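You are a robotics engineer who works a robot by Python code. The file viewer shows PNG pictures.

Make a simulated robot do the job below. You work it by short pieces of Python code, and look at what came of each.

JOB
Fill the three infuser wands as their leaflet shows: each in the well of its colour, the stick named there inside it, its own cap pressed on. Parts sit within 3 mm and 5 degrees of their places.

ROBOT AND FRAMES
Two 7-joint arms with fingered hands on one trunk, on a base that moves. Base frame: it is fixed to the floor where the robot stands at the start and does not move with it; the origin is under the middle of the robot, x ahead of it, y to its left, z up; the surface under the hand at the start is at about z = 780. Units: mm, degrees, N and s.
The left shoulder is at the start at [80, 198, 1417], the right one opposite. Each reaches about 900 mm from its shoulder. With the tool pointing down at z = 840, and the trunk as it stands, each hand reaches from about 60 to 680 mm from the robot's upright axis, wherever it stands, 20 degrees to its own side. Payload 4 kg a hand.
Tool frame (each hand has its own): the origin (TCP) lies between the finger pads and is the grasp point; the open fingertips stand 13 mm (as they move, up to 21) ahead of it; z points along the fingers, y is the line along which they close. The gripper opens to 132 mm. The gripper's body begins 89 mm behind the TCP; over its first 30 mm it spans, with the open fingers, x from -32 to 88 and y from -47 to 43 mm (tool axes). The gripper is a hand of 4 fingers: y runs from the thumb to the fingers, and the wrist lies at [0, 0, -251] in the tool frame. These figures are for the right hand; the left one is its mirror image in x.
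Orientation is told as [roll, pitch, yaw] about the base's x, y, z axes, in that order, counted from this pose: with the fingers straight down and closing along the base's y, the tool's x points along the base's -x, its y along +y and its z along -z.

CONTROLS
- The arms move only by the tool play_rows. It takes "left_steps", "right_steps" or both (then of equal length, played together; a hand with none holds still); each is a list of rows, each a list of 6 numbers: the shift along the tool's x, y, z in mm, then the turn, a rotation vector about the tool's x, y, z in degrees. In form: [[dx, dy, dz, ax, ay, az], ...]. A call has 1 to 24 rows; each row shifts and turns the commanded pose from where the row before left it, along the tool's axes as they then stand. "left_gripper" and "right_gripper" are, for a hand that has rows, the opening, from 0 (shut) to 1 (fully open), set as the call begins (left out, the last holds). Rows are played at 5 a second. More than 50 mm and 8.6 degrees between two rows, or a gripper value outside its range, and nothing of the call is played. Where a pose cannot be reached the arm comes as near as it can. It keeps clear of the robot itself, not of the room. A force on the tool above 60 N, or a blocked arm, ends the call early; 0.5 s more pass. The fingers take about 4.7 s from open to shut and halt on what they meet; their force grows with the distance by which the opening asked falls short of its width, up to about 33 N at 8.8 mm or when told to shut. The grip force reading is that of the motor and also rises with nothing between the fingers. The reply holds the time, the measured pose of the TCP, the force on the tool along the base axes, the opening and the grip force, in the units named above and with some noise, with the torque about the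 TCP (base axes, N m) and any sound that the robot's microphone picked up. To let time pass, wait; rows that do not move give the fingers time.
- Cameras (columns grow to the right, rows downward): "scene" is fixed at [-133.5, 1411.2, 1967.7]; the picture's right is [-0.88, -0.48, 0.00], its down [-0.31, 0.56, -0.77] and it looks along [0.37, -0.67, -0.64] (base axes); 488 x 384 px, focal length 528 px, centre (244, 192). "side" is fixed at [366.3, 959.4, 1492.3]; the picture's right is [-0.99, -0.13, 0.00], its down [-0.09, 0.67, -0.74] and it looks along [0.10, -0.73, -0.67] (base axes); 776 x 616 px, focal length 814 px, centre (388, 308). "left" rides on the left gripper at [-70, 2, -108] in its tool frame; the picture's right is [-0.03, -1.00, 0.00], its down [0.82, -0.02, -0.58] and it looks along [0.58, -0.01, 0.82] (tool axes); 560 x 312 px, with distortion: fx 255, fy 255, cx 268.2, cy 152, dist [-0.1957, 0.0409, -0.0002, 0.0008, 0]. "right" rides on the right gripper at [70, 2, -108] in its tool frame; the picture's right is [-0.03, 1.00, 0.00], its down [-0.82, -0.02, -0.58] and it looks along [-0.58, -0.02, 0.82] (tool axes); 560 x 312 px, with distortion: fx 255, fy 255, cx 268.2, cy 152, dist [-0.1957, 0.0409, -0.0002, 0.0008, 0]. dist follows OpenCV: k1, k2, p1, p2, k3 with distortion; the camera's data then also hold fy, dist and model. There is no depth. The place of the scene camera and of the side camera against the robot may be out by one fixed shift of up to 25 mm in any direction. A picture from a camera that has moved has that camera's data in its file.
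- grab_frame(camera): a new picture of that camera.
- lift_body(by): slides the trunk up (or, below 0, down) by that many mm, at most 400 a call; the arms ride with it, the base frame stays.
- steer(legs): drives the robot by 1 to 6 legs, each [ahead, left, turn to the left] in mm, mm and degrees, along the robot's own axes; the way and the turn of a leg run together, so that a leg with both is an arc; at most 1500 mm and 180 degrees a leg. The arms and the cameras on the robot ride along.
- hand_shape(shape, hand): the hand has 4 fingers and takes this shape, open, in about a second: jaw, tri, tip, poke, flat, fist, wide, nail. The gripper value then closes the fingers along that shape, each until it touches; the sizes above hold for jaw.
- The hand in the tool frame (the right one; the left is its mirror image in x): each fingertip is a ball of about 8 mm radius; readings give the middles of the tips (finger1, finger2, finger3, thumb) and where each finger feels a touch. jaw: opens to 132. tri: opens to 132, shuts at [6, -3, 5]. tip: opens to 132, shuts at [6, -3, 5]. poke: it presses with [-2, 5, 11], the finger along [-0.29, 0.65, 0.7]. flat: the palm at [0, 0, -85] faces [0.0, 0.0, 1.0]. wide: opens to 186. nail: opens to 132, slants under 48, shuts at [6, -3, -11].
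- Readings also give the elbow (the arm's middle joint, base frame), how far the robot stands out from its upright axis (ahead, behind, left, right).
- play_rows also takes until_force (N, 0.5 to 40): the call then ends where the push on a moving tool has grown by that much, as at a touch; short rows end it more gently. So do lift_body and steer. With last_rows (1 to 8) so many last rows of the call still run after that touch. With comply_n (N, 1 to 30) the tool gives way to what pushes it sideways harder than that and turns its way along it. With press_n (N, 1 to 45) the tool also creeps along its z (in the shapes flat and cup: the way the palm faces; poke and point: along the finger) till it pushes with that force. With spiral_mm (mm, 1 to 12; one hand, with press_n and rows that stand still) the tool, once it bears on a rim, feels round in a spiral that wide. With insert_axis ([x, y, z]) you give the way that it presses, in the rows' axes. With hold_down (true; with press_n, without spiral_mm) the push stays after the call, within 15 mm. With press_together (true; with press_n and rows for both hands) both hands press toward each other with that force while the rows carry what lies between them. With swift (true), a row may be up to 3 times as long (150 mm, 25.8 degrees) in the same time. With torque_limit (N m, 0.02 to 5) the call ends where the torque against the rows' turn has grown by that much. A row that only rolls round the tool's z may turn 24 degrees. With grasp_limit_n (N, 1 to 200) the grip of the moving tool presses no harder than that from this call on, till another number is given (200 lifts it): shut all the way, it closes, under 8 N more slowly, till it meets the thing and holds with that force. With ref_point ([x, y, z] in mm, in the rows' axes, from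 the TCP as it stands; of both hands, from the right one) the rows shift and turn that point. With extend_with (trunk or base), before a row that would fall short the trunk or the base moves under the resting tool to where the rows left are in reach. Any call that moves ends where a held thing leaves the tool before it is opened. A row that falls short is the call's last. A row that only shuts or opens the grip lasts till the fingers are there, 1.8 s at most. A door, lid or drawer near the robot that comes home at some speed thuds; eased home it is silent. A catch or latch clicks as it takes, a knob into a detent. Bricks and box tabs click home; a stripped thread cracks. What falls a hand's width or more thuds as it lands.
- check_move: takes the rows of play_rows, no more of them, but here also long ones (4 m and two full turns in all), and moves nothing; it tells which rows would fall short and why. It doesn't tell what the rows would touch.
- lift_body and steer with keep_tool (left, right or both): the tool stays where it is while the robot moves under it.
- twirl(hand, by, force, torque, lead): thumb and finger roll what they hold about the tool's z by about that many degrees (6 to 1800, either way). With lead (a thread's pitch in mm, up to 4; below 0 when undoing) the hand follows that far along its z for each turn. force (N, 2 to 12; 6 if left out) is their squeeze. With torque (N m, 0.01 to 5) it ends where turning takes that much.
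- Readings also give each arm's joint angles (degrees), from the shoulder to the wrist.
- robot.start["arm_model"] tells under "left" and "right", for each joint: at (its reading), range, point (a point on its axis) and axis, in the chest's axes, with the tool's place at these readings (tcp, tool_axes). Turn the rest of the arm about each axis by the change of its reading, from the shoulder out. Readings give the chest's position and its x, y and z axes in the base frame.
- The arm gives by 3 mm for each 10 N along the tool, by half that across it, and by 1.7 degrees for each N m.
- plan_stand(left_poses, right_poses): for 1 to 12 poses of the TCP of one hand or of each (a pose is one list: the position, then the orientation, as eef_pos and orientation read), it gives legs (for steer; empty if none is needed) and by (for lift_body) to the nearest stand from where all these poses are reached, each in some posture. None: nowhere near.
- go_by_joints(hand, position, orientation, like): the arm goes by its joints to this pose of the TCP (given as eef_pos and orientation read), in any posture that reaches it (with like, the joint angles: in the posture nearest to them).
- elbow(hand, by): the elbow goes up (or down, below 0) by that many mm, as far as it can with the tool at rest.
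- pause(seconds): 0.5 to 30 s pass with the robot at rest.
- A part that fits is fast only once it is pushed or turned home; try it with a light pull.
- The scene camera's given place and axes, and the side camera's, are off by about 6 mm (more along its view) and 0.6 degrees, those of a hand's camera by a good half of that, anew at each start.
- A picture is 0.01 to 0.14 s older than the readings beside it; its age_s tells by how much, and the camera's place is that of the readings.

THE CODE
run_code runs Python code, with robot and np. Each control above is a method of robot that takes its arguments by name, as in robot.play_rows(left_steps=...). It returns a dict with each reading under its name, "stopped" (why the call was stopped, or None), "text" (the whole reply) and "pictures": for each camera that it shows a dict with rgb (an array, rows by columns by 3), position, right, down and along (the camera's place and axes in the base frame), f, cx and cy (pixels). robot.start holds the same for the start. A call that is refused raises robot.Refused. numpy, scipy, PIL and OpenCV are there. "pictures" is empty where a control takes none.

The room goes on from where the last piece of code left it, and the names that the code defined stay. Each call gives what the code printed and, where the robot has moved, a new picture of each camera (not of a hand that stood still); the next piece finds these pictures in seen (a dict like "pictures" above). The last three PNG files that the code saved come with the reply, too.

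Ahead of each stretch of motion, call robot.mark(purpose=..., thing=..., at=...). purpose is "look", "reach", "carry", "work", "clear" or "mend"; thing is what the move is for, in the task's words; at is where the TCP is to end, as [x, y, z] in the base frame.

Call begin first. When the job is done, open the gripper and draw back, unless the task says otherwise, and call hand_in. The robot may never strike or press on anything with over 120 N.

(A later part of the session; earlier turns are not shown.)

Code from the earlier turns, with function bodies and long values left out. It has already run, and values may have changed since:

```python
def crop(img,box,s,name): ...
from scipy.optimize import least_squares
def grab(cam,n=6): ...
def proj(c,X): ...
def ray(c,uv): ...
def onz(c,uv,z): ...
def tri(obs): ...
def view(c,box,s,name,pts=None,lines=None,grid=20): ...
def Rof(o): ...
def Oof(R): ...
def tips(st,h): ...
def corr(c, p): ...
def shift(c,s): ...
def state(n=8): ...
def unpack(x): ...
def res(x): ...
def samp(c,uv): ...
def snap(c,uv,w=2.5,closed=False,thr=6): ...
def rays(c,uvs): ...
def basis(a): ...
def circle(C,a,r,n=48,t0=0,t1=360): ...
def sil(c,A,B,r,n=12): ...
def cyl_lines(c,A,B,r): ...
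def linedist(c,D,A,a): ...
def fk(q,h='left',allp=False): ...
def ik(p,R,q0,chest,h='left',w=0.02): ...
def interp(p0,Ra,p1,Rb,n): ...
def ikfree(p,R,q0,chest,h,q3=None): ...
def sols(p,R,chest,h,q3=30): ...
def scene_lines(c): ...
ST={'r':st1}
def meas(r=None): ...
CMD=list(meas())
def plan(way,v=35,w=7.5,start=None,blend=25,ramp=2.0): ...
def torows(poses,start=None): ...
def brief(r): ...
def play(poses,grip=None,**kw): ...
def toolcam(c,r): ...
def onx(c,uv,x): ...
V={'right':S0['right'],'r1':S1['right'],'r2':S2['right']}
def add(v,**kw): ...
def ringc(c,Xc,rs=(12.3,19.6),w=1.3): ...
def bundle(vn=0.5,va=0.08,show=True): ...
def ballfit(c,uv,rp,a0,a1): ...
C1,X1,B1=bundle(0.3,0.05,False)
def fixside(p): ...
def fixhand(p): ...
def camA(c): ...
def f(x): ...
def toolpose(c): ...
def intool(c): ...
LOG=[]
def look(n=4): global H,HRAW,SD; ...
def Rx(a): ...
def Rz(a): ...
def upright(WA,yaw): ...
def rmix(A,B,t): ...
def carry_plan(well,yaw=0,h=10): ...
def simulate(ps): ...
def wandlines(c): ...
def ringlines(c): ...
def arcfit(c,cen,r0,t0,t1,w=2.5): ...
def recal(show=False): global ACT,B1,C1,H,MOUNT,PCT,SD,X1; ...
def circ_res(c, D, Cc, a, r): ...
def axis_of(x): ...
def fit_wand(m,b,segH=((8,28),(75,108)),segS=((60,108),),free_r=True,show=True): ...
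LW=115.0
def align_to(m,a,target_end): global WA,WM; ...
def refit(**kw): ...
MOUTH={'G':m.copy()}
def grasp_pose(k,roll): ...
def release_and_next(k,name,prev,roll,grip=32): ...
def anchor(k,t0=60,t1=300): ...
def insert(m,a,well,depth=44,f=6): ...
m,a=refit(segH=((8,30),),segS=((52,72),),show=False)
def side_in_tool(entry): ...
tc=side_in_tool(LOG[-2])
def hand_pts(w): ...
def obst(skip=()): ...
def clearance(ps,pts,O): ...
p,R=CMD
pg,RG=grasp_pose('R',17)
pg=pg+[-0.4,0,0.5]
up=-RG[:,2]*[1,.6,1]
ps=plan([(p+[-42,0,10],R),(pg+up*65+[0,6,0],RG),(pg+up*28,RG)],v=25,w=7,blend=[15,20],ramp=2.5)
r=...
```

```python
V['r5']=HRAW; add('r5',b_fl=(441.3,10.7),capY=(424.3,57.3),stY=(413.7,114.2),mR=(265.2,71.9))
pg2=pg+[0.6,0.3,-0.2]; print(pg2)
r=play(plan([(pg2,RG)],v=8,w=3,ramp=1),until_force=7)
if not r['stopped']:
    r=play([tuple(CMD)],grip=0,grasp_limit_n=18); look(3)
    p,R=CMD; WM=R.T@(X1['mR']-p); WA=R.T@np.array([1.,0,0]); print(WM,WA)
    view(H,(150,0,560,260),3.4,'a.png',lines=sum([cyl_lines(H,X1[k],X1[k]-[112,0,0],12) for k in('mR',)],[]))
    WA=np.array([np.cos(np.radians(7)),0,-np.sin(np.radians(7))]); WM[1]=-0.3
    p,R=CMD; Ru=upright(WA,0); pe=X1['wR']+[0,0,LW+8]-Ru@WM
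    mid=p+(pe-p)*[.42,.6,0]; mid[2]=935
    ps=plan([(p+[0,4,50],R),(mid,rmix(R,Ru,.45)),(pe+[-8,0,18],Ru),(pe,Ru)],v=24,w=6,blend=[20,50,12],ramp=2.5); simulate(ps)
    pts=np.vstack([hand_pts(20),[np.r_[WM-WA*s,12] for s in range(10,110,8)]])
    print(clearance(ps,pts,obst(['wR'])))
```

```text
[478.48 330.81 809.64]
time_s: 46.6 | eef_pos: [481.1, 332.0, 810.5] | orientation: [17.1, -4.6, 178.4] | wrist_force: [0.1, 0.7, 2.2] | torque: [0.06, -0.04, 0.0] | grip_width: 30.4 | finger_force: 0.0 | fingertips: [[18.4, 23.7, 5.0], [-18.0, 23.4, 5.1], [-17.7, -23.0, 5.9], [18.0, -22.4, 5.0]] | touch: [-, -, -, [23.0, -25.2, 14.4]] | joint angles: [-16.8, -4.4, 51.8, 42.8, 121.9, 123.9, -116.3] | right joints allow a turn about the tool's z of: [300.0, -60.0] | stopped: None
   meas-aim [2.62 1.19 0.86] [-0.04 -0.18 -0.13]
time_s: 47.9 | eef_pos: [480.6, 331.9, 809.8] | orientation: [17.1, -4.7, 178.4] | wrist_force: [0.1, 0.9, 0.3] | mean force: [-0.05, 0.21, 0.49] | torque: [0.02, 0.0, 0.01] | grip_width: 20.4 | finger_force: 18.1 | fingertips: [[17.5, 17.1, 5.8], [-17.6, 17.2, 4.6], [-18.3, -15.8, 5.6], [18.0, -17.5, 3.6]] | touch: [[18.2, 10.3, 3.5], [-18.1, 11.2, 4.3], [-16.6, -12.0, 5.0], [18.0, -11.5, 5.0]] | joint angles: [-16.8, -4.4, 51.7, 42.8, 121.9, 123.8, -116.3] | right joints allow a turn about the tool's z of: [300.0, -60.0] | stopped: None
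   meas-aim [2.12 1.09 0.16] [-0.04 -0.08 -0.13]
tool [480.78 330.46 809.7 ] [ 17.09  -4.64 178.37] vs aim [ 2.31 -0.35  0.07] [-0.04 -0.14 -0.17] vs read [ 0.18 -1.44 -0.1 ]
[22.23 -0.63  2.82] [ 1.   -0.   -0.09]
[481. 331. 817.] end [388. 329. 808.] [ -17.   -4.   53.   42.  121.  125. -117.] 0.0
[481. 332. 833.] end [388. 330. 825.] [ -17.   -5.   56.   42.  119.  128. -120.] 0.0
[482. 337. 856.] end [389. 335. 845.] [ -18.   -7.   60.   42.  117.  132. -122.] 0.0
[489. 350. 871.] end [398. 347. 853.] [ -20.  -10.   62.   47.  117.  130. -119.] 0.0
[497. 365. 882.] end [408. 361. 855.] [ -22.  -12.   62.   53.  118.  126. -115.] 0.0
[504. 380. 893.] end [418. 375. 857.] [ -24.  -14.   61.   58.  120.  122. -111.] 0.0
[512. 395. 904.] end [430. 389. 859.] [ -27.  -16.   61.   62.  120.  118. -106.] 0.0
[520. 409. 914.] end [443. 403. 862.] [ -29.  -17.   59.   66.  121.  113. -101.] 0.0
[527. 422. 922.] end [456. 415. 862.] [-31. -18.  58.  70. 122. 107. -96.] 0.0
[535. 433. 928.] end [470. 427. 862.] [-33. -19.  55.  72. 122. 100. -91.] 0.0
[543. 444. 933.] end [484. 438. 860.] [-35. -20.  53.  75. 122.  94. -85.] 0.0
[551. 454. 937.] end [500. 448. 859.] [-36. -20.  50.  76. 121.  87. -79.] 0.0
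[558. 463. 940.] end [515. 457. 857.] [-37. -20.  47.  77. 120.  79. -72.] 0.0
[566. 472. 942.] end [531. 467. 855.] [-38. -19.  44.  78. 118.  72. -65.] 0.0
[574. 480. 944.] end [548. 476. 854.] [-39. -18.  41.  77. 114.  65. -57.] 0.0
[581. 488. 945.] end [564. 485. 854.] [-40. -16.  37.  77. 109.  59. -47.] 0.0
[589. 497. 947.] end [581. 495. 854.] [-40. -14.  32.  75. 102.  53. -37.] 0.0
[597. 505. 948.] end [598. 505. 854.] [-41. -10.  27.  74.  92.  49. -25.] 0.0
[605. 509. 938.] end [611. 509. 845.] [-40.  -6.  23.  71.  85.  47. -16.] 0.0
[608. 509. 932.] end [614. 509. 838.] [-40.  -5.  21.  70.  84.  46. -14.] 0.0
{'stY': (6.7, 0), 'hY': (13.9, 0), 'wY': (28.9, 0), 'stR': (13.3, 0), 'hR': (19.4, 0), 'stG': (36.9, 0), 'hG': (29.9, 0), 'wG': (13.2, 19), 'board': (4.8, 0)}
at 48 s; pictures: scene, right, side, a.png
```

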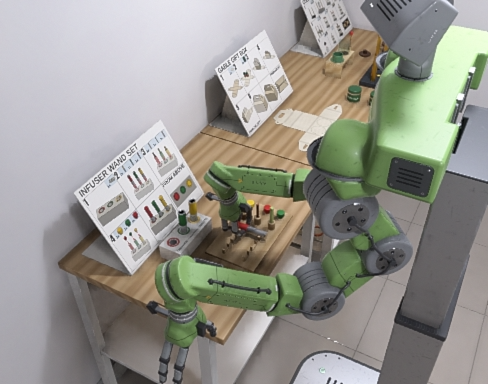

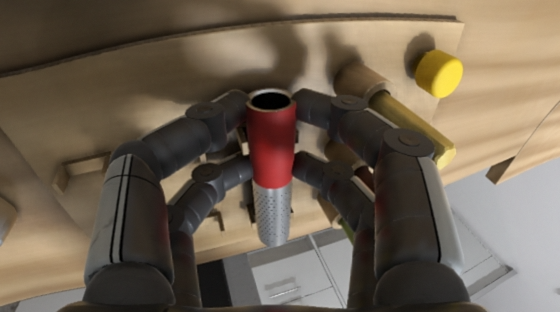

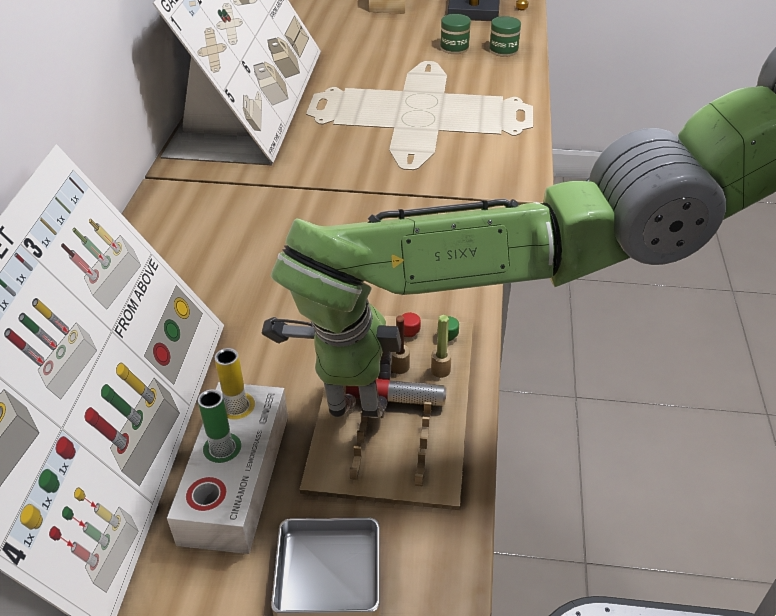

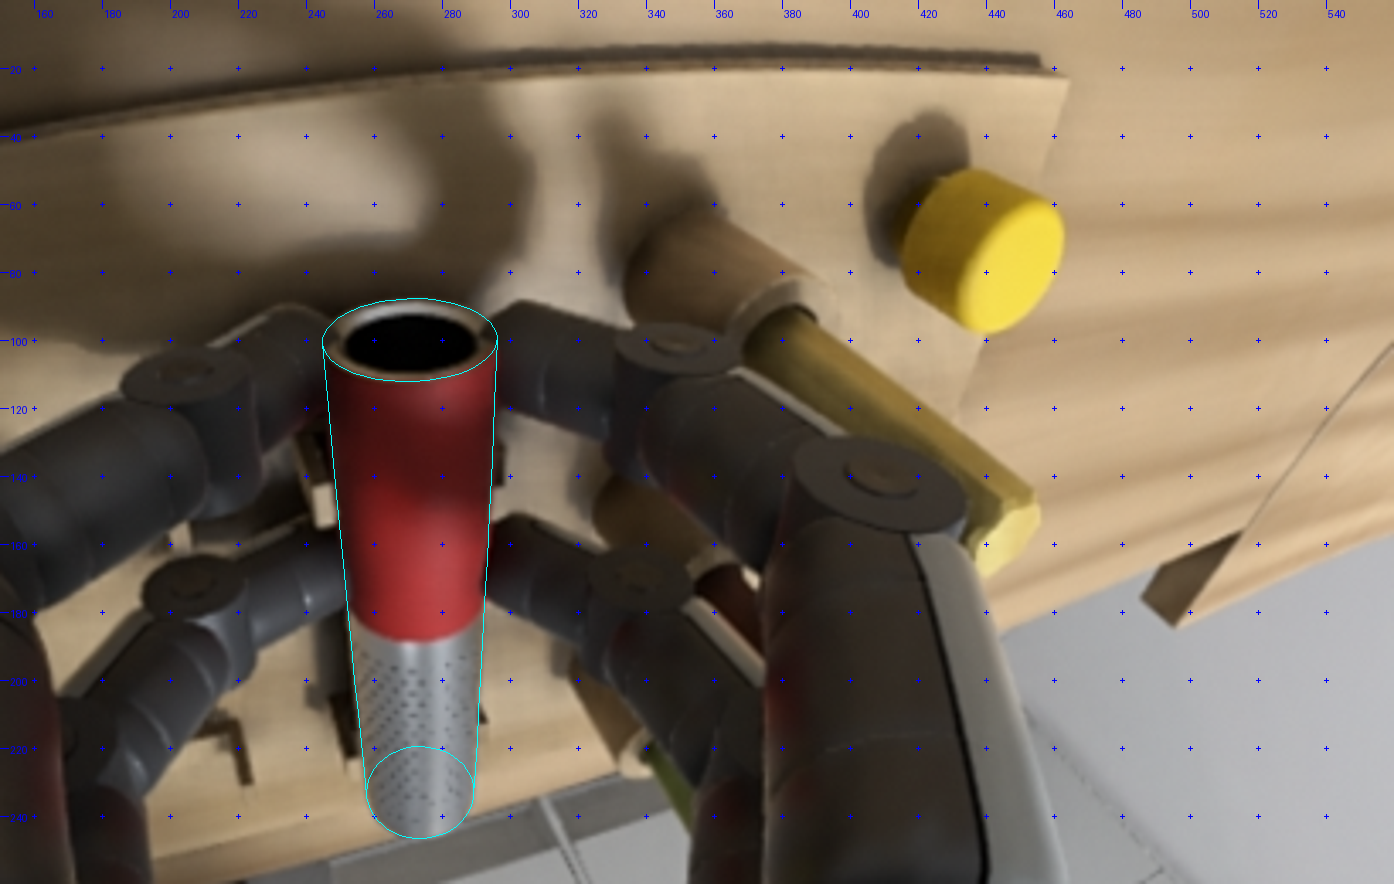

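```python
robot.mark(purpose='carry',thing='red infuser wand',at=[608,509,884])
r=play(ps); look(6)
view(H,(150,60,400,312),5,'a.png',lines=wandlines(H)+ringlines(H))
view(SD,(130,370,280,540),6,'b.png',lines=wandlines(SD)+ringlines(SD))
```

```text
time_s: 52.3 | eef_pos: [605.9, 510.6, 931.7] | orientation: [1.1, 82.8, -178.9] | wrist_force: [0.0, -0.5, -1.0] | torque: [-0.03, 0.01, 0.0] | grip_width: 20.3 | finger_force: 18.2 | fingertips: [[17.5, 17.1, 5.8], [-17.6, 17.2, 4.6], [-18.3, -15.8, 5.6], [18.0, -17.5, 3.6]] | touch: [[17.1, 11.3, 4.1], [-17.5, 11.6, 3.9], [-18.7, -12.4, 4.8], [18.3, -11.7, 5.6]] | joint angles: [-40.0, -5.9, 21.2, 70.5, 83.8, 46.8, -14.1] | right joints allow a turn about the tool's z of: [190.0, -190.0] | stopped: None
   meas-aim [-2.56  1.66  0.07] [-0.14  0.2   0.01]
tool [607.34 509.49 930.56] [   1.85   82.67 -178.11] vs aim [-1.11  0.55 -1.07] [-0.24  0.32  0.05] vs read [ 1.44 -1.11 -1.14]
at 52 s; pictures: scene, right, side, a.png, b.png
```

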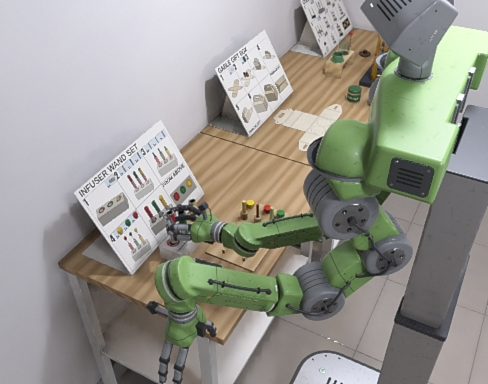

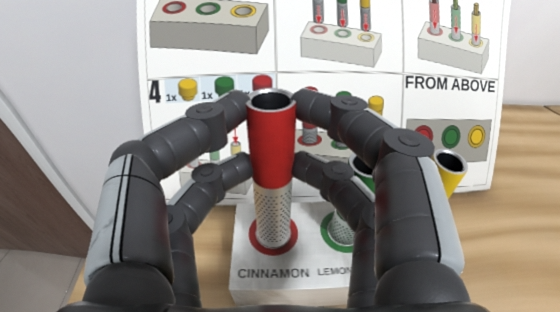

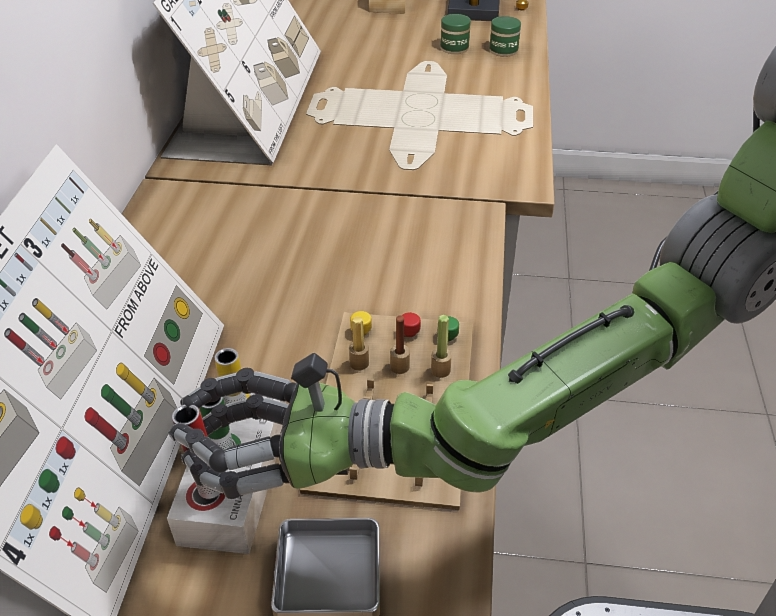

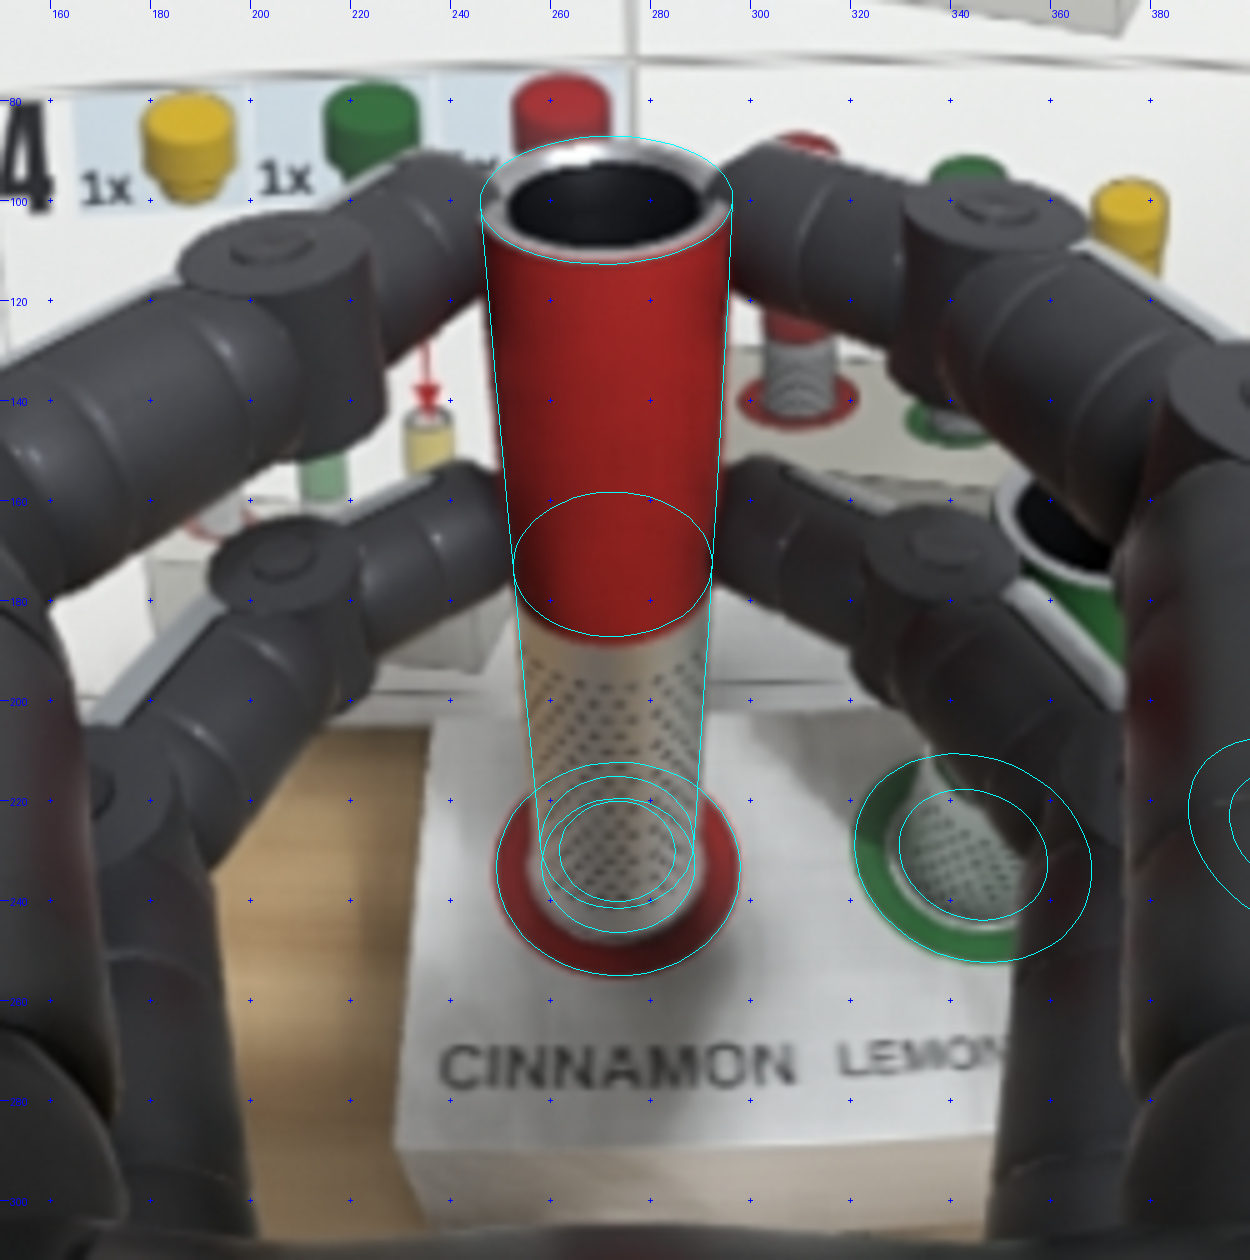

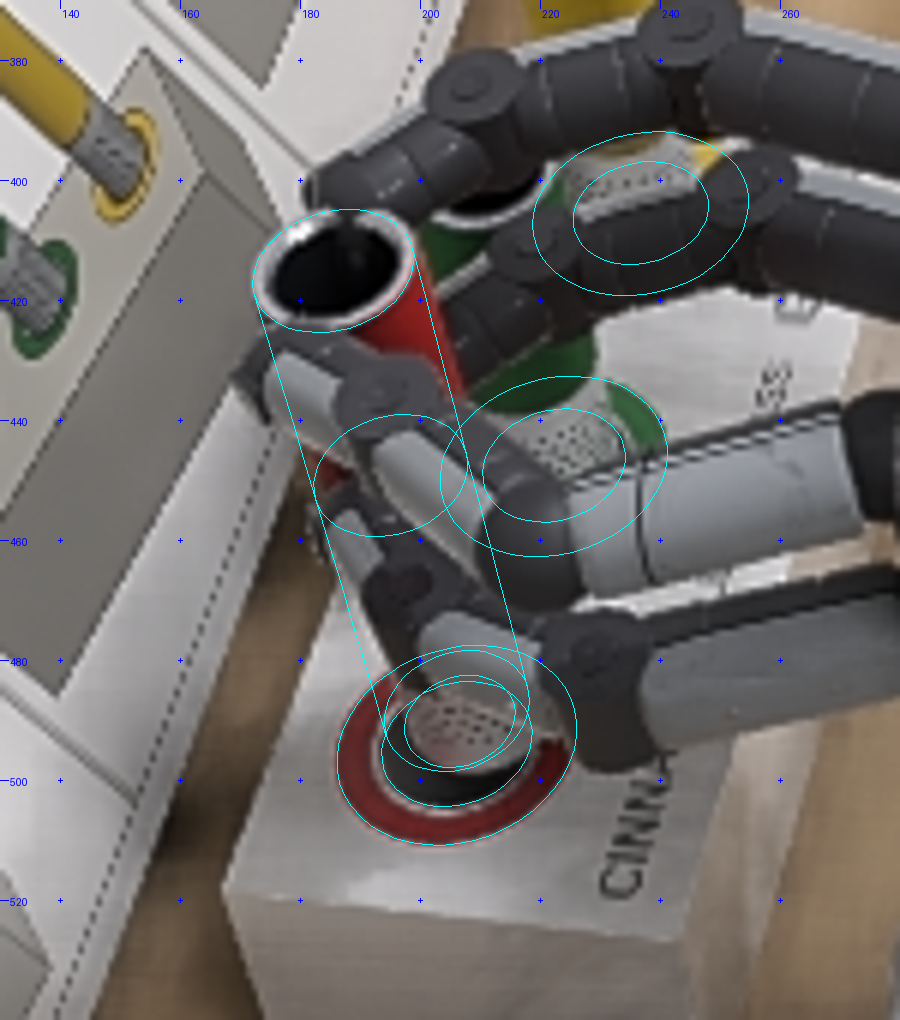

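```python
anchor('wR')
p,R=CMD; m0=p+R@WM; b0=m0-LW*(R@WA)
m,e=tri([(H,(271.3,100.4)),(SD,(185.8,414.7))]); print(m0,m,e)
b,e=tri([(H,proj(H,b0)[0]+[-0.2,5.5]),(SD,proj(SD,b0)[0]+[4.3,0.4])]); print(b0,b,e,np.linalg.norm(m-b))
a=(m-b)/np.linalg.norm(m-b)
def showw(m,a):
    for c,nm,sc in [(H,'a.png',6),(SD,'b.png',9)]:
        L=cyl_lines(c,m,m-a*(LW-3),12)+[proj(c,circle(m-a*LW,a,9))]
        al=np.vstack(L); lo=(al.min(0)-16).astype(int); hi=(al.max(0)+16).astype(int)
        view(c,(*lo,*hi),sc,nm,lines=L)
showw(m,a); print(np.degrees(np.arcsin(R.T@a)))
```

```text
anchor [ 0.14 -0.26  0.08]
[613.11 509.63 952.32] [612.91 509.48 951.9 ] [array([ 0.3 , -0.38]), array([0.08, 0.24])]
[612.46 509.15 837.33] [607.81 509.3  837.45] [array([ 0.08, -0.32]), array([0.2 , 0.15])] 114.56458236834608
[85.23  0.15 -4.77]
at 52 s; pictures: a.png, b.png
```

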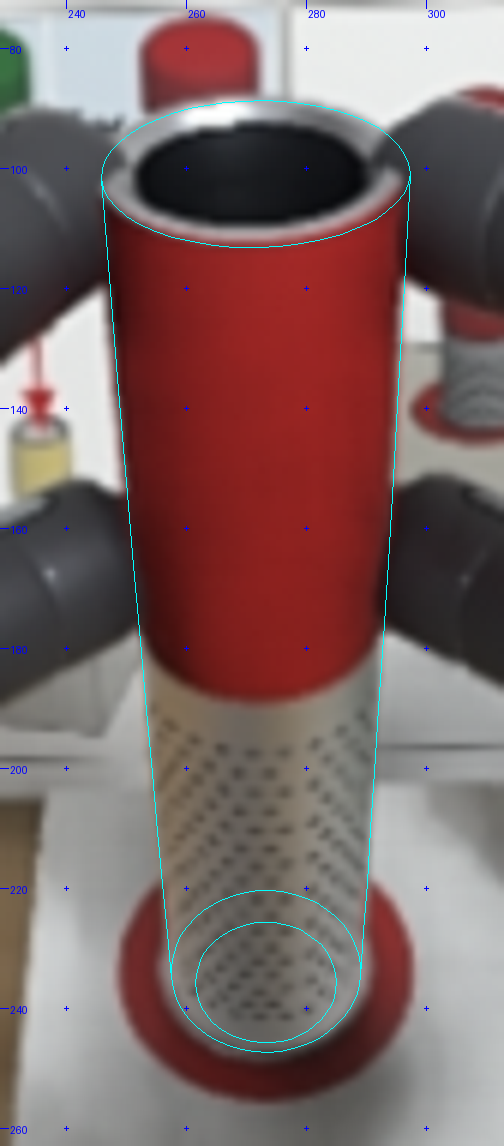

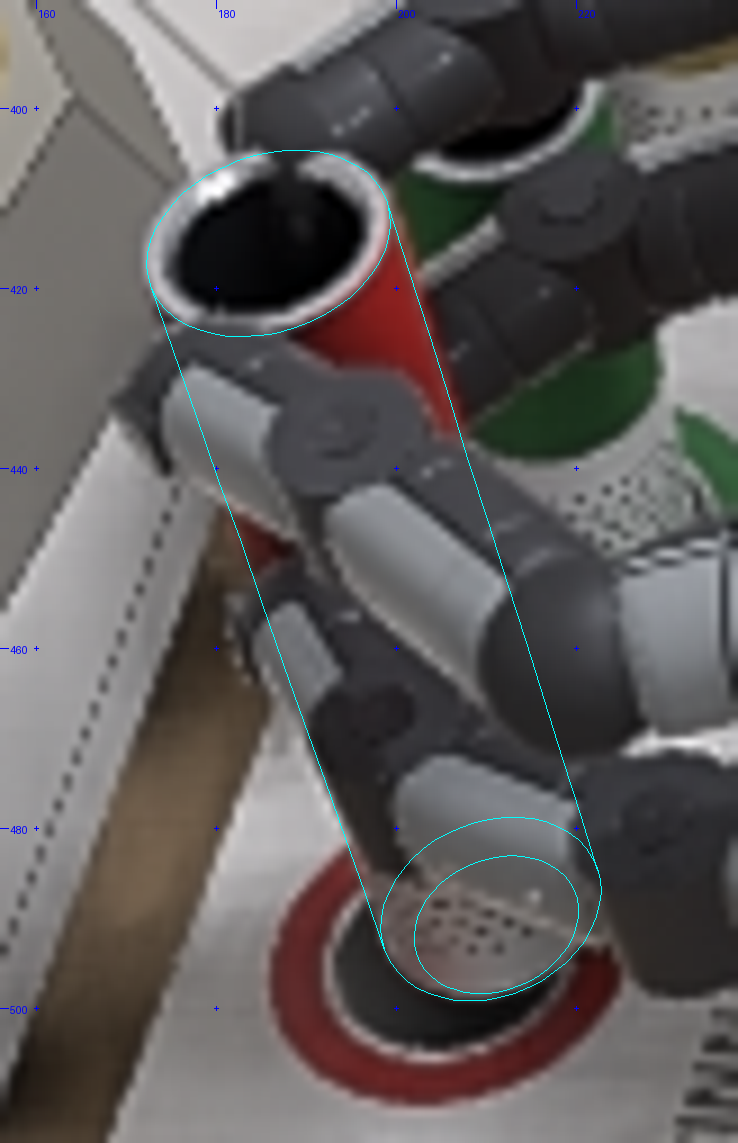

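```python
r=insert(m,a,X1['wR']); look(4)
p,R=CMD; print(p+R@WM)
```

```text
time_s: 55.9 | eef_pos: [610.1, 510.6, 884.0] | orientation: [-2.4, 85.4, 177.7] | wrist_force: [-0.3, -0.2, 2.5] | torque: [0.03, 0.0, -0.05] | grip_width: 20.5 | finger_force: 18.0 | fingertips: [[17.5, 17.1, 5.8], [-17.6, 17.2, 4.6], [-18.3, -15.8, 5.6], [18.0, -17.5, 3.6]] | touch: [[18.1, 12.0, 4.2], [-18.0, 12.5, 3.9], [-17.9, -10.9, 5.4], [18.6, -12.6, 4.6]] | joint angles: [-39.7, 1.9, 11.4, 62.1, 67.5, 47.4, 5.0] | right joints allow a turn about the tool's z of: [170.0, -190.0] | stopped in row 14 (right hand): the force on the tool changed by as much as was asked; the commanded pose now lies on the row's line, as far along as the tool got | stopped: stopped in row 14 (right hand): the force on the tool changed by as much as was asked; the commanded pose now lies on the row's line, as far along as the tool got
   meas-aim [0.61 1.57 4.14] [ 0.35 -0.18  0.05]
tool [610.43 509.3  884.7 ] [ -2.05  85.43 178.03] vs aim [ 0.33 -1.3   0.7 ] [-0.03 -0.02 -0.02] vs read [ 0.33 -1.3   0.7 ]
[614.84 509.4  906.2 ]
at 56 s; pictures: scene, right, side
```

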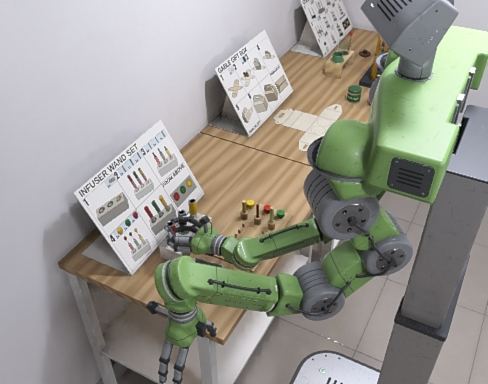

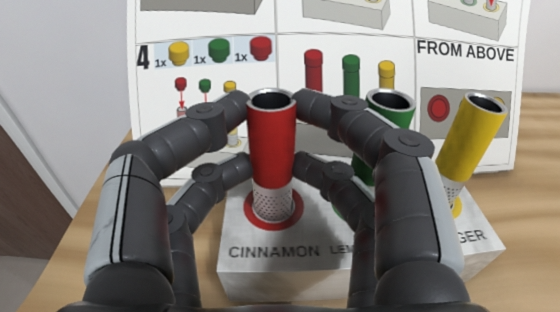

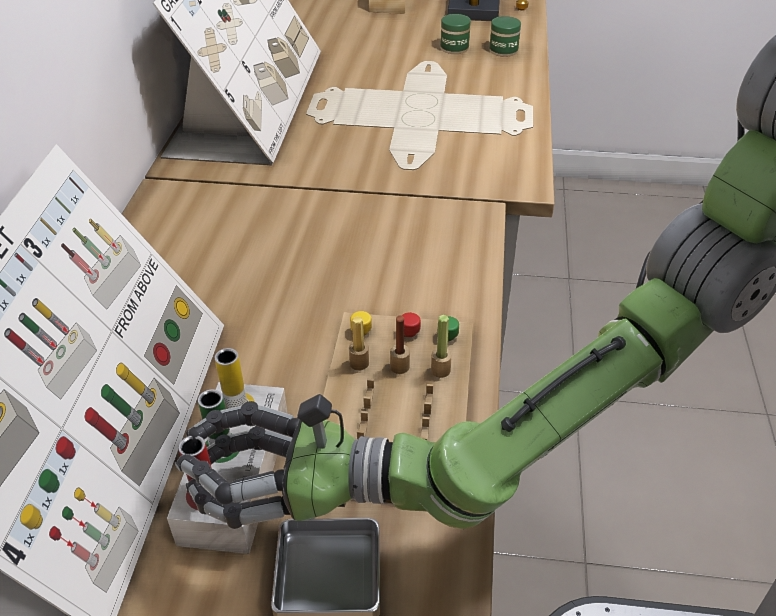

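```python
p,R=CMD
robot.mark(purpose='clear',thing='red infuser wand',at=(p+[-60,0,20]).round(0).tolist())
r=play([(p,R)],grip=31)
if r['right_grip_width']>28:
    r=play(plan([(p+[-35,0,6],R),(p+[-62,-5,22],rmix(R,Rof([0,0,180]),.1))],v=22,w=6))
    robot.mark(purpose='reach',thing='ginger stick',at=[498,274,862])
    r=robot.hand_shape(shape='tri',hand='right'); ST['r']=r; brief(r); look(6)
```

```text
time_s: 57.4 | eef_pos: [610.0, 512.0, 883.1] | orientation: [-2.3, 85.4, 177.8] | wrist_force: [0.4, -0.5, -0.9] | mean force: [-0.31, 0.0, 1.17] | torque: [-0.01, 0.0, 0.03] | grip_width: 31.4 | finger_force: 0.1 | fingertips: [[18.2, 22.5, 4.5], [-18.1, 22.6, 5.0], [-17.9, -22.7, 5.0], [19.7, -22.8, 5.0]] | joint angles: [-39.7, 1.9, 11.4, 62.0, 67.4, 47.4, 5.2] | right joints allow a turn about the tool's z of: [170.0, -190.0] | stopped: None
   meas-aim [-0.43  2.7  -1.6 ] [0.02 0.03 0.02]
time_s: 58.8 | eef_pos: [549.0, 505.7, 905.5] | orientation: [0.9, 77.1, -178.8] | wrist_force: [0.1, 0.2, -0.5] | torque: [-0.01, 0.02, -0.01] | grip_width: 31.6 | finger_force: 0.1 | fingertips: [[18.2, 22.5, 4.5], [-18.1, 22.6, 5.0], [-17.9, -22.7, 5.0], [19.7, -22.8, 5.0]] | joint angles: [-45.5, -15.4, 24.6, 77.3, 90.5, 53.8, -22.2] | right joints allow a turn about the tool's z of: [200.0, -180.0] | stopped: None
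   meas-aim [ 0.57  1.4  -1.2 ] [-0.35 -0.22  0.27]
time_s: 59.7 | eef_pos: [549.3, 505.5, 905.4] | orientation: [0.9, 77.1, -179.0] | wrist_force: [-0.8, -0.2, 0.0] | torque: [-0.01, -0.01, 0.01] | grip_width: 124.4 | finger_force: 0.0 | fingertips: [[18.1, 73.0, 6.3], [-17.7, 72.5, 5.7], [-17.8, -73.0, 5.2], [18.9, -73.0, 5.8]] | joint angles: [-45.5, -15.3, 24.5, 77.3, 90.3, 53.8, -22.0] | stopped: None
tool [549.09 503.9  907.79] [   0.59   76.92 -179.2 ] vs aim [ 0.66 -0.41  1.09] [-0.29 -0.04  0.18] vs read [-0.21 -1.6   2.39]
at 60 s; pictures: scene, right, side
```

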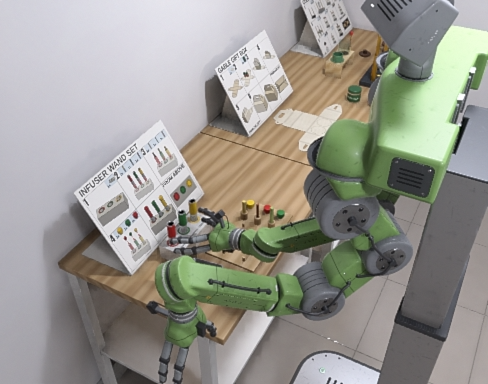

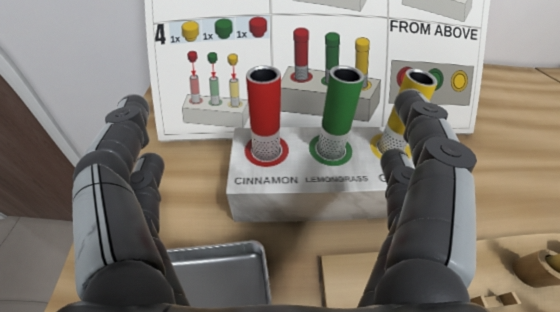

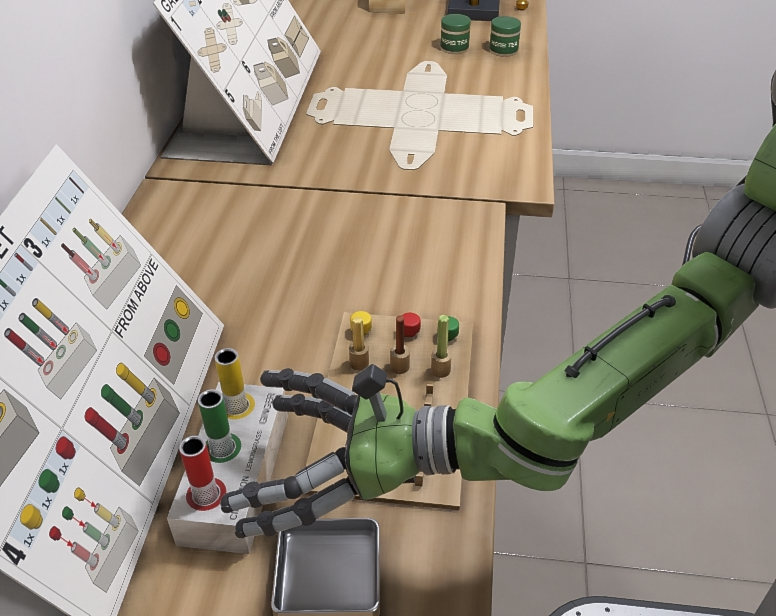

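```python
def mouthfit(cams_,m0,r0=9.2,w=2):
    x=np.r_[m0,r0]
    for it in range(3):
        oc=[(c,rays(c,snap(c,proj(c,circle(x[:3],[0,0,1],x[3]))[:-1],w if it==0 else 1.2,True,thr=20))) for c in cams_]
        x=least_squares(lambda x:np.concatenate([circ_res(c,D,x[:3],[0,0,1],x[3]) for c,D in oc]+[[(x[2]-m0[2])*(0.01 if len(cams_)>1 else 100)]]),x,loss='soft_l1',f_scale=.15).x
    return x
for k in 'RGY':
    m0=X1['w'+k]+[0,0,75.5]
    if k!='Y': print(k,mouthfit([H,SD],m0))
    print(k,'side',mouthfit([SD],m0)); MOUTH[k]=mouthfit([SD],m0)[:3]
SDfree=SD
RS=Rof([0,0,120])
ps=plan([([515,380,940],rmix(CMD[1],RS,.6)),([495,283,925],RS)],v=28,w=7,blend=60,ramp=2.5); simulate(ps)
print(clearance(ps,hand_pts(132),obst()),clearance(ps,hand_pts(26),obst()))
```

```text
R [614.42 509.73 906.88   9.17]
R side [614.67 509.22 905.85   9.19]
G [614.68 451.21 906.88   9.25]
G side [615.06 450.48 905.84   9.29]
Y side [614.9  392.63 905.82   9.07]
[548. 499. 909.] end [536. 501. 816.] [-45. -16.  26.  78.  94.  55. -25.] 0.0
[545. 489. 912.] end [528. 494. 820.] [-45. -18.  29.  80.  99.  59. -30.] 0.0
[541. 474. 916.] end [516. 486. 826.] [-44. -20.  32.  82. 105.  65. -36.] 0.0
[537. 459. 919.] end [506. 477. 833.] [-42. -21.  36.  84. 110.  71. -42.] 0.0
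[533. 445. 923.] end [496. 469. 841.] [-40. -22.  39.  85. 114.  78. -47.] 0.0
[529. 430. 927.] end [487. 461. 849.] [-37. -23.  42.  86. 117.  85. -51.] 0.0
[525. 415. 930.] end [478. 452. 858.] [-34. -23.  45.  86. 119.  93. -56.] 0.0
[521. 400. 933.] end [471. 443. 867.] [-31. -23.  48.  86. 121. 100. -60.] 0.0
[517. 384. 934.] end [465. 434. 875.] [-27. -22.  51.  84. 122. 107. -64.] 0.0
[513. 368. 935.] end [459. 424. 883.] [-23. -21.  54.  82. 123. 114. -68.] 0.0
[509. 352. 935.] end [455. 414. 890.] [-19. -20.  56.  79. 124. 121. -71.] 0.0
[506. 335. 933.] end [452. 403. 896.] [-15. -19.  58.  75. 124. 127. -75.] 0.0
[502. 318. 930.] end [450. 390. 902.] [-10. -17.  60.  71. 124. 133. -79.] 0.0
[499. 301. 928.] end [449. 378. 907.] [ -6. -15.  62.  65. 124. 139. -82.] 0.0
[496. 289. 926.] end [449. 368. 911.] [ -3. -13.  63.  61. 123. 142. -85.] 0.0
[495. 283. 925.] end [449. 364. 913.] [ -1. -12.  64.  59. 123. 144. -86.] 0.0
{'stY': (57.6, 11), 'hY': (100.0, 9), 'wY': (42.2, 11), 'stR': (38.6, 12), 'hR': (90.0, 12), 'wR': (46.1, 4), 'stG': (39.0, 14), 'hG': (94.5, 13), 'wG': (45.5, 0), 'board': (92.5, 0)} {'stY': (49.4, 14), 'hY': (94.9, 15), 'wY': (62.6, 8), 'stR': (44.8, 15), 'hR': (95.6, 15), 'wR': (42.8, 0), 'stG': (69.5, 15), 'hG': (113.5, 15), 'wG': (47.2, 1), 'board': (92.5, 0)}
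at 60 s; pictures: none, as the robot has not moved
```

```python
r=play(ps,grip=26); look(6)
view(H,(100,0,460,260),3.8,'a.png',pts=list(proj(H,[X1[k] for k in('stY','stR','stG','capY','capR','capG')]))+list(proj(intool(H),r['right_fingertips'])))
view(SD,(290,200,480,390),6,'b.png',pts=proj(SD,CMD[0]+np.array(r['right_fingertips'])@CMD[1].T))
```

```text
time_s: 63.3 | eef_pos: [493.3, 285.3, 924.6] | orientation: [0.1, -0.3, 119.8] | wrist_force: [-0.6, -0.4, 0.0] | torque: [0.01, 0.02, 0.01] | grip_width: 25.4 | finger_force: 0.1 | fingertips: [[17.9, 20.6, 5.5], [-17.7, 21.3, 6.6], [-18.3, -21.2, 5.6], [18.9, -20.8, 5.3]] | joint angles: [-0.8, -12.7, 64.0, 60.1, 122.2, 145.4, -86.4] | right joints allow a turn about the tool's z of: [270.0, -100.0] | stopped: None
   meas-aim [-1.7  2.3 -0.4] [ 0.21  0.24 -0.2 ]
tool [494.01 284.21 924.76] [  0.16  -0.34 119.77] vs aim [-0.99  1.21 -0.24] [ 0.22  0.31 -0.23] vs read [ 0.71 -1.09  0.16]
at 63 s; pictures: scene, right, side, a.png, b.png
```

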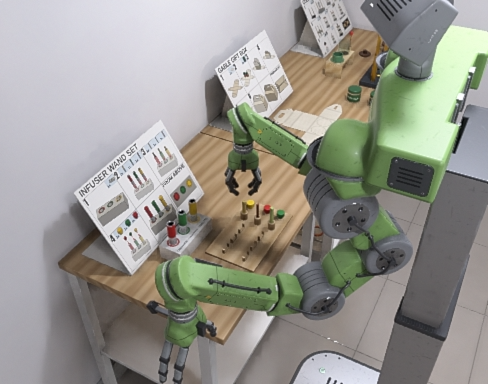

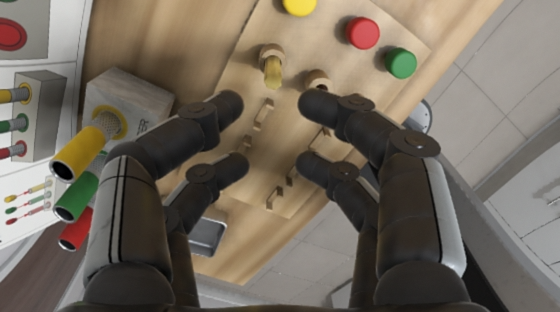

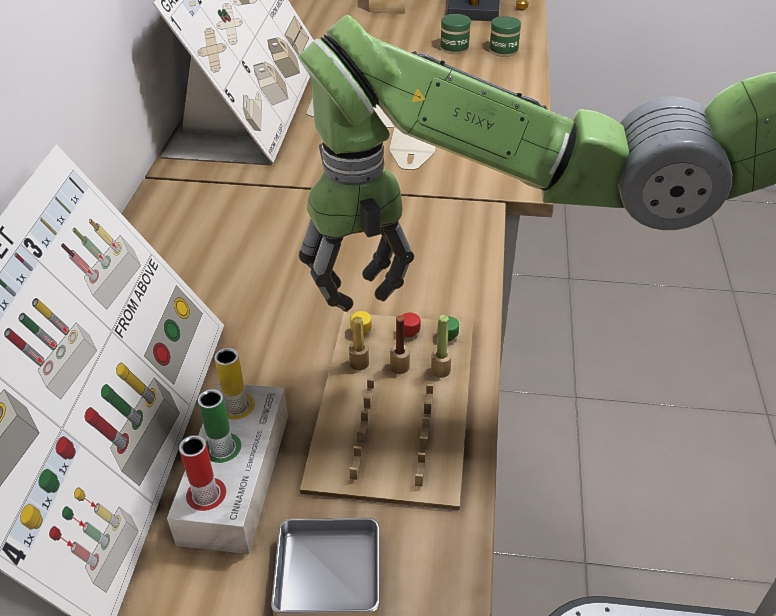

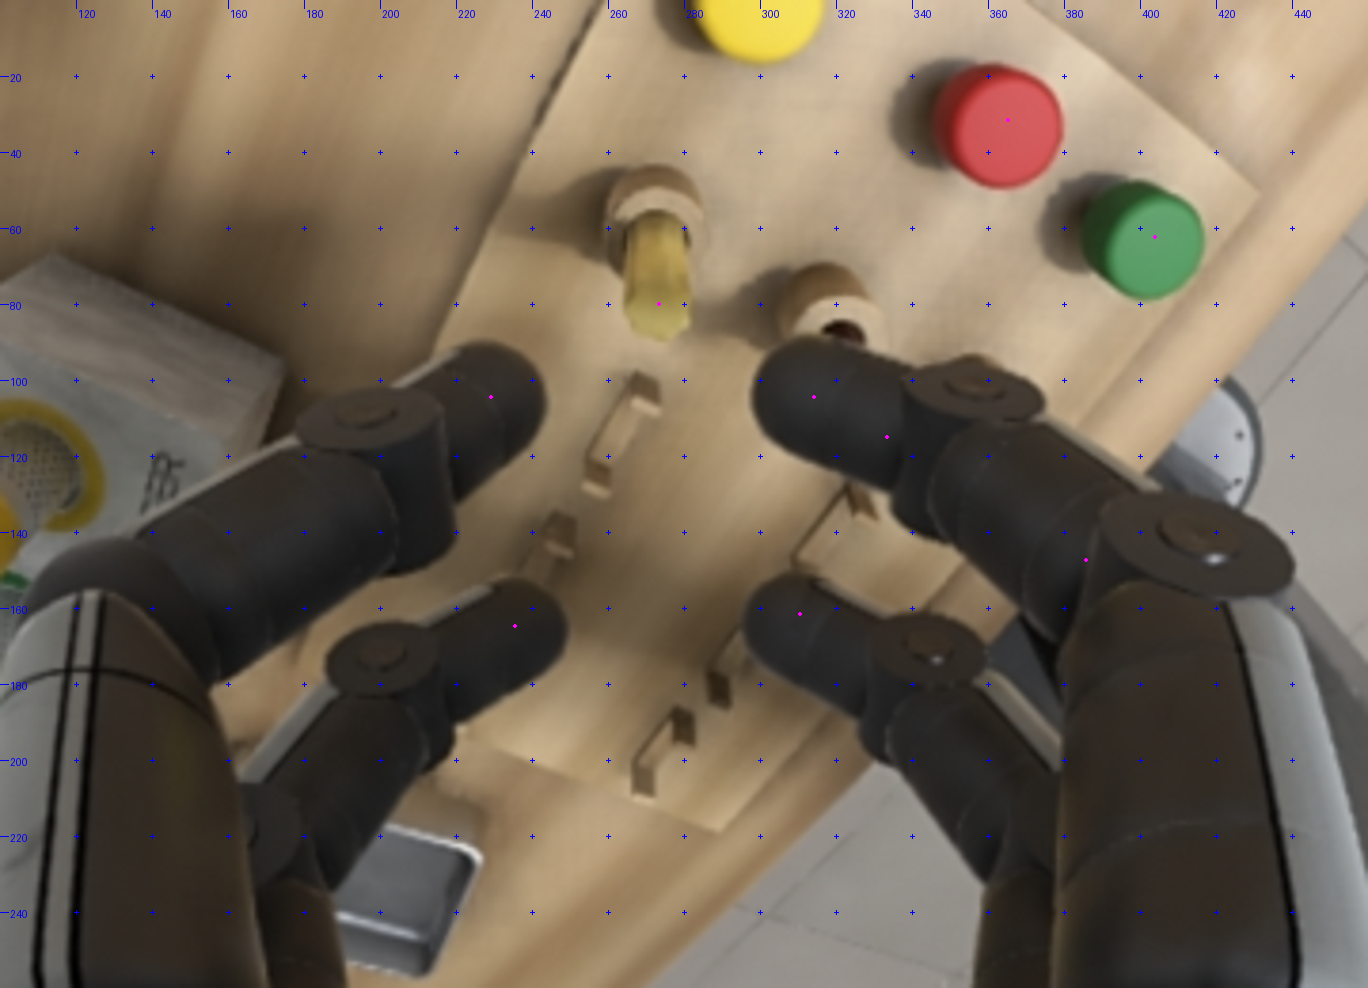

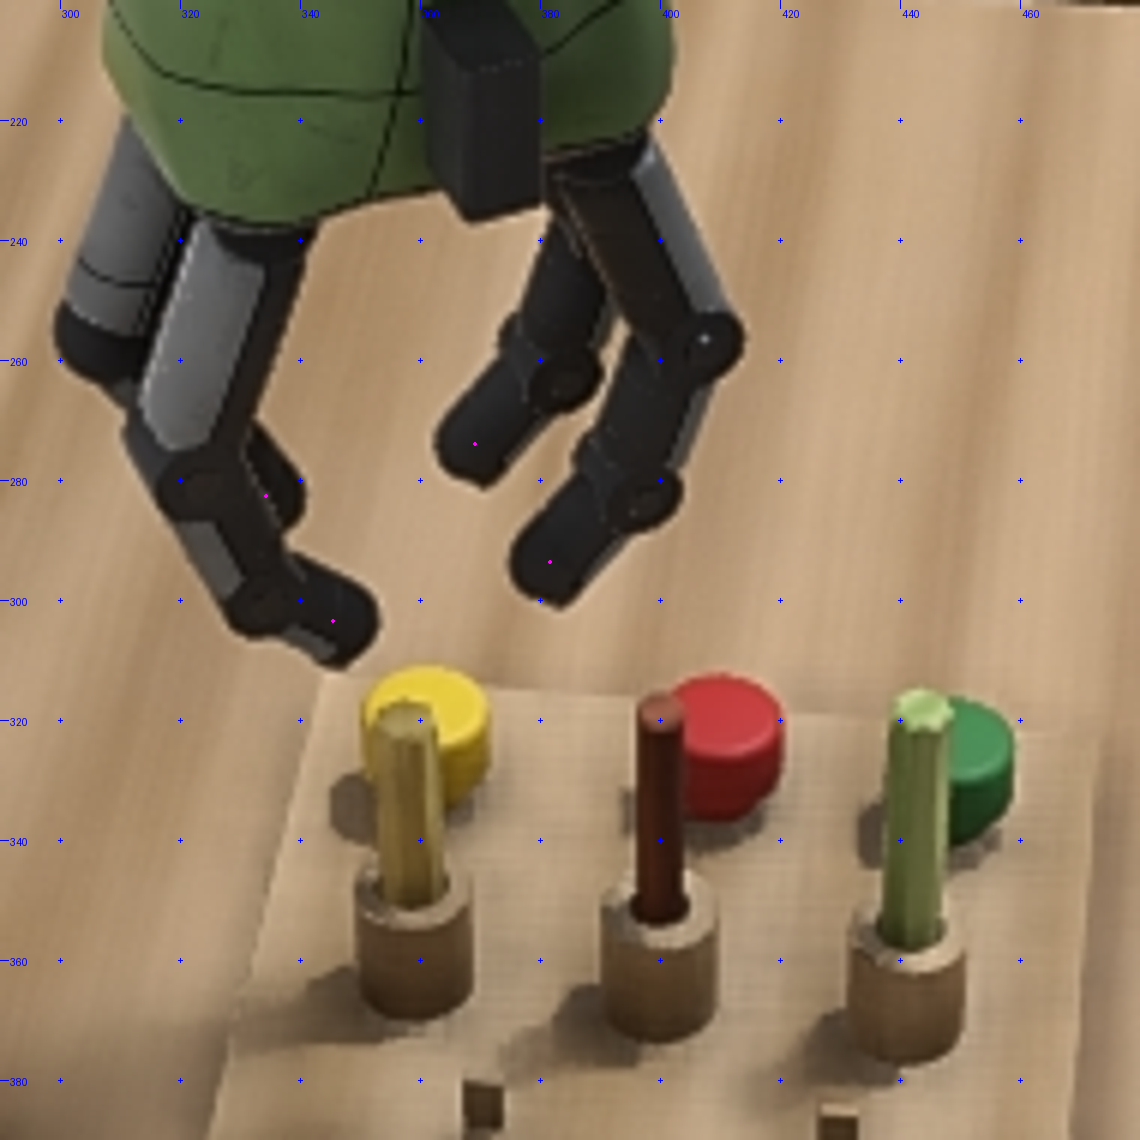

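```python
V['r6']=HRAW; add('r6',stY=(273,82.3),capR=(364.8,34.7),capG=(403.5,65.2),b_fr=(431,50.8),b_nr=(289.5,218.3))
def mouth_uv(c,m0,w=2.5):
    return proj(c,mouthfit([c],m0,w=w)[:3])[0]
for k,uv in [('Y',(63.3,171)),('G',(66,214.5)),('R',(68.5,244.5))]: print(k,proj(H,MOUTH[k]),uv)
C2,X2,B2=bundle(0.9,0.08,True)
view(H,(240,0,440,110),7,'a.png',grid=10)
```

```text
Y [[ 63.03 171.8 ]] (63.3, 171)
G [[ 65.12 214.62]] (66, 214.5)
R [[ 68.44 245.63]] (68.5, 244.5)
cost 25.79223380807747 mount [-1.52  0.1  -0.15  0.26  0.03 -0.19] [0.64 0.93 0.69 0.17 0.11 0.1 ]
[[ 0.18  0.08 -0.17  0.   -0.01  0.03]
 [-0.39 -0.3   0.23  0.01 -0.02  0.02]
 [ 0.47  0.57  0.35 -0.02  0.01 -0.02]
 [-0.08  1.11  0.12 -0.03  0.   -0.02]
 [-0.61 -0.22  0.49  0.01 -0.01  0.01]
 [-0.03 -0.01 -0.82  0.01  0.01 -0.  ]
 [ 0.21 -1.31 -0.37  0.03  0.02 -0.03]]
b_nl [531.58 464.04 788.28] [0.59 0.57 0.93] [-0.  -0.  -1.2 -0.4 -0.3 -0.5  0.   0.3 -0.1 -0.2 -0.   0.3]
b_nr [362.84 463.45 788.27] [0.67 0.64 0.93] [-0.1  0.2 -0.1 -0.   0.1 -0.3  0.1  0.   0.   0.4  0.1  0. ]
b_fl [531.83 184.94 788.28] [0.69 0.89 0.93] [ 0.2 -0.4  0.1  0.  -0.2 -0.1]
b_fr [362.97 184.97 788.29] [0.8  0.93 0.94] [-0.1  0.3  0.1 -0.3 -0.3  0.2  0.  -0.3]
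capY [503.75 217.7  811.43] [0.59 0.77 0.91] [-0.2 -0.2 -0.1 -0.  -0.1  0.1  0.   0.1 -0.6 -0.1  0.5  0.1]
capR [441.67 212.98 811.43] [0.63 0.76 0.91] [-0.1  0.1  0.6 -0.6  0.1 -0.1  0.  -0.3]
capG [393.1  214.45 811.43] [0.7  0.83 0.92] [ 0.3  0.4  0.7 -0.6 -0.1 -0.1  1.8 -0.2 -0.1 -0.2]
stY [497.6  274.38 861.81] [0.53 0.71 0.91] [-0.3 -0.2  0.1  0.1 -0.6  1.  -0.2 -0.2 -0.3 -0.1  0.   0.   0.1  0.3]
stR [447.92 274.21 869.03] [0.53 0.73 0.89] [-0.1  0.1 -0.1 -0.1  0.1  0.   0.1  0.2]
stG [397.77 274.07 875.93] [0.66 0.84 1.02] [ 0.3 -0.1 -0.   0.3 -0.2  0.4]
wY [613.55 393.65 831.19] [0.7  0.7  0.95] [-0.  -0.1  0.1  0.  -0.   0. ]
wG [613.38 451.48 831.19] [0.69 0.6  0.93] [ 0.   0.  -0.   0.  -0.   0.2 -0.1 -0.1 -0.  -0. ]
wR [613.37 509.29 831.2 ] [0.71 0.6  0.93] [-0.   0.1 -0.  -0.   0.1 -0.  -0.  -0.   0.  -0. ]
st_nr [567.38 541.04 831.17] [0.75 0.69 0.95] [-0.1 -0.1  0.1  0.3  0.5 -0.2  0.2  0.3]
st_nl [643.28 540.81 831.19] [1.03 0.91 0.95] [ 0.1  0.1 -0.3 -0.5]
st_fl [643.73 362.32 831.19] [1.02 1.11 0.95] [-0.1 -0.   0.2  0.2]
st_fr [567.65 362.26 831.19] [0.88 1.08 0.95] [-0.1 -0.1  0.1  0.3]
st_nrb [567.38 541.07 783.42] [0.76 0.7  1.38] [ 0.3 -0.2  0.2 -0.2 -0.5  0.1  0.2  0. ]
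mG [502.2  428.8  805.78] [0.56 0.55 0.91] [-0.1  0.2  0.  -0.2  0.2  0.2 -0.3  0.1  0.   0. ]
mY [502.2  379.51 805.82] [0.57 0.6  0.91] [ 0.1  0.3  0.1  0.3 -0.1 -0.3 -0.1 -0.4]
mR [502.42 329.65 805.77] [0.55 0.62 0.91] [ 0.4  0.1  0.1 -0.2  0.1  0.   0.3  0.  -0.2 -0. ]
at 63 s; pictures: a.png
```

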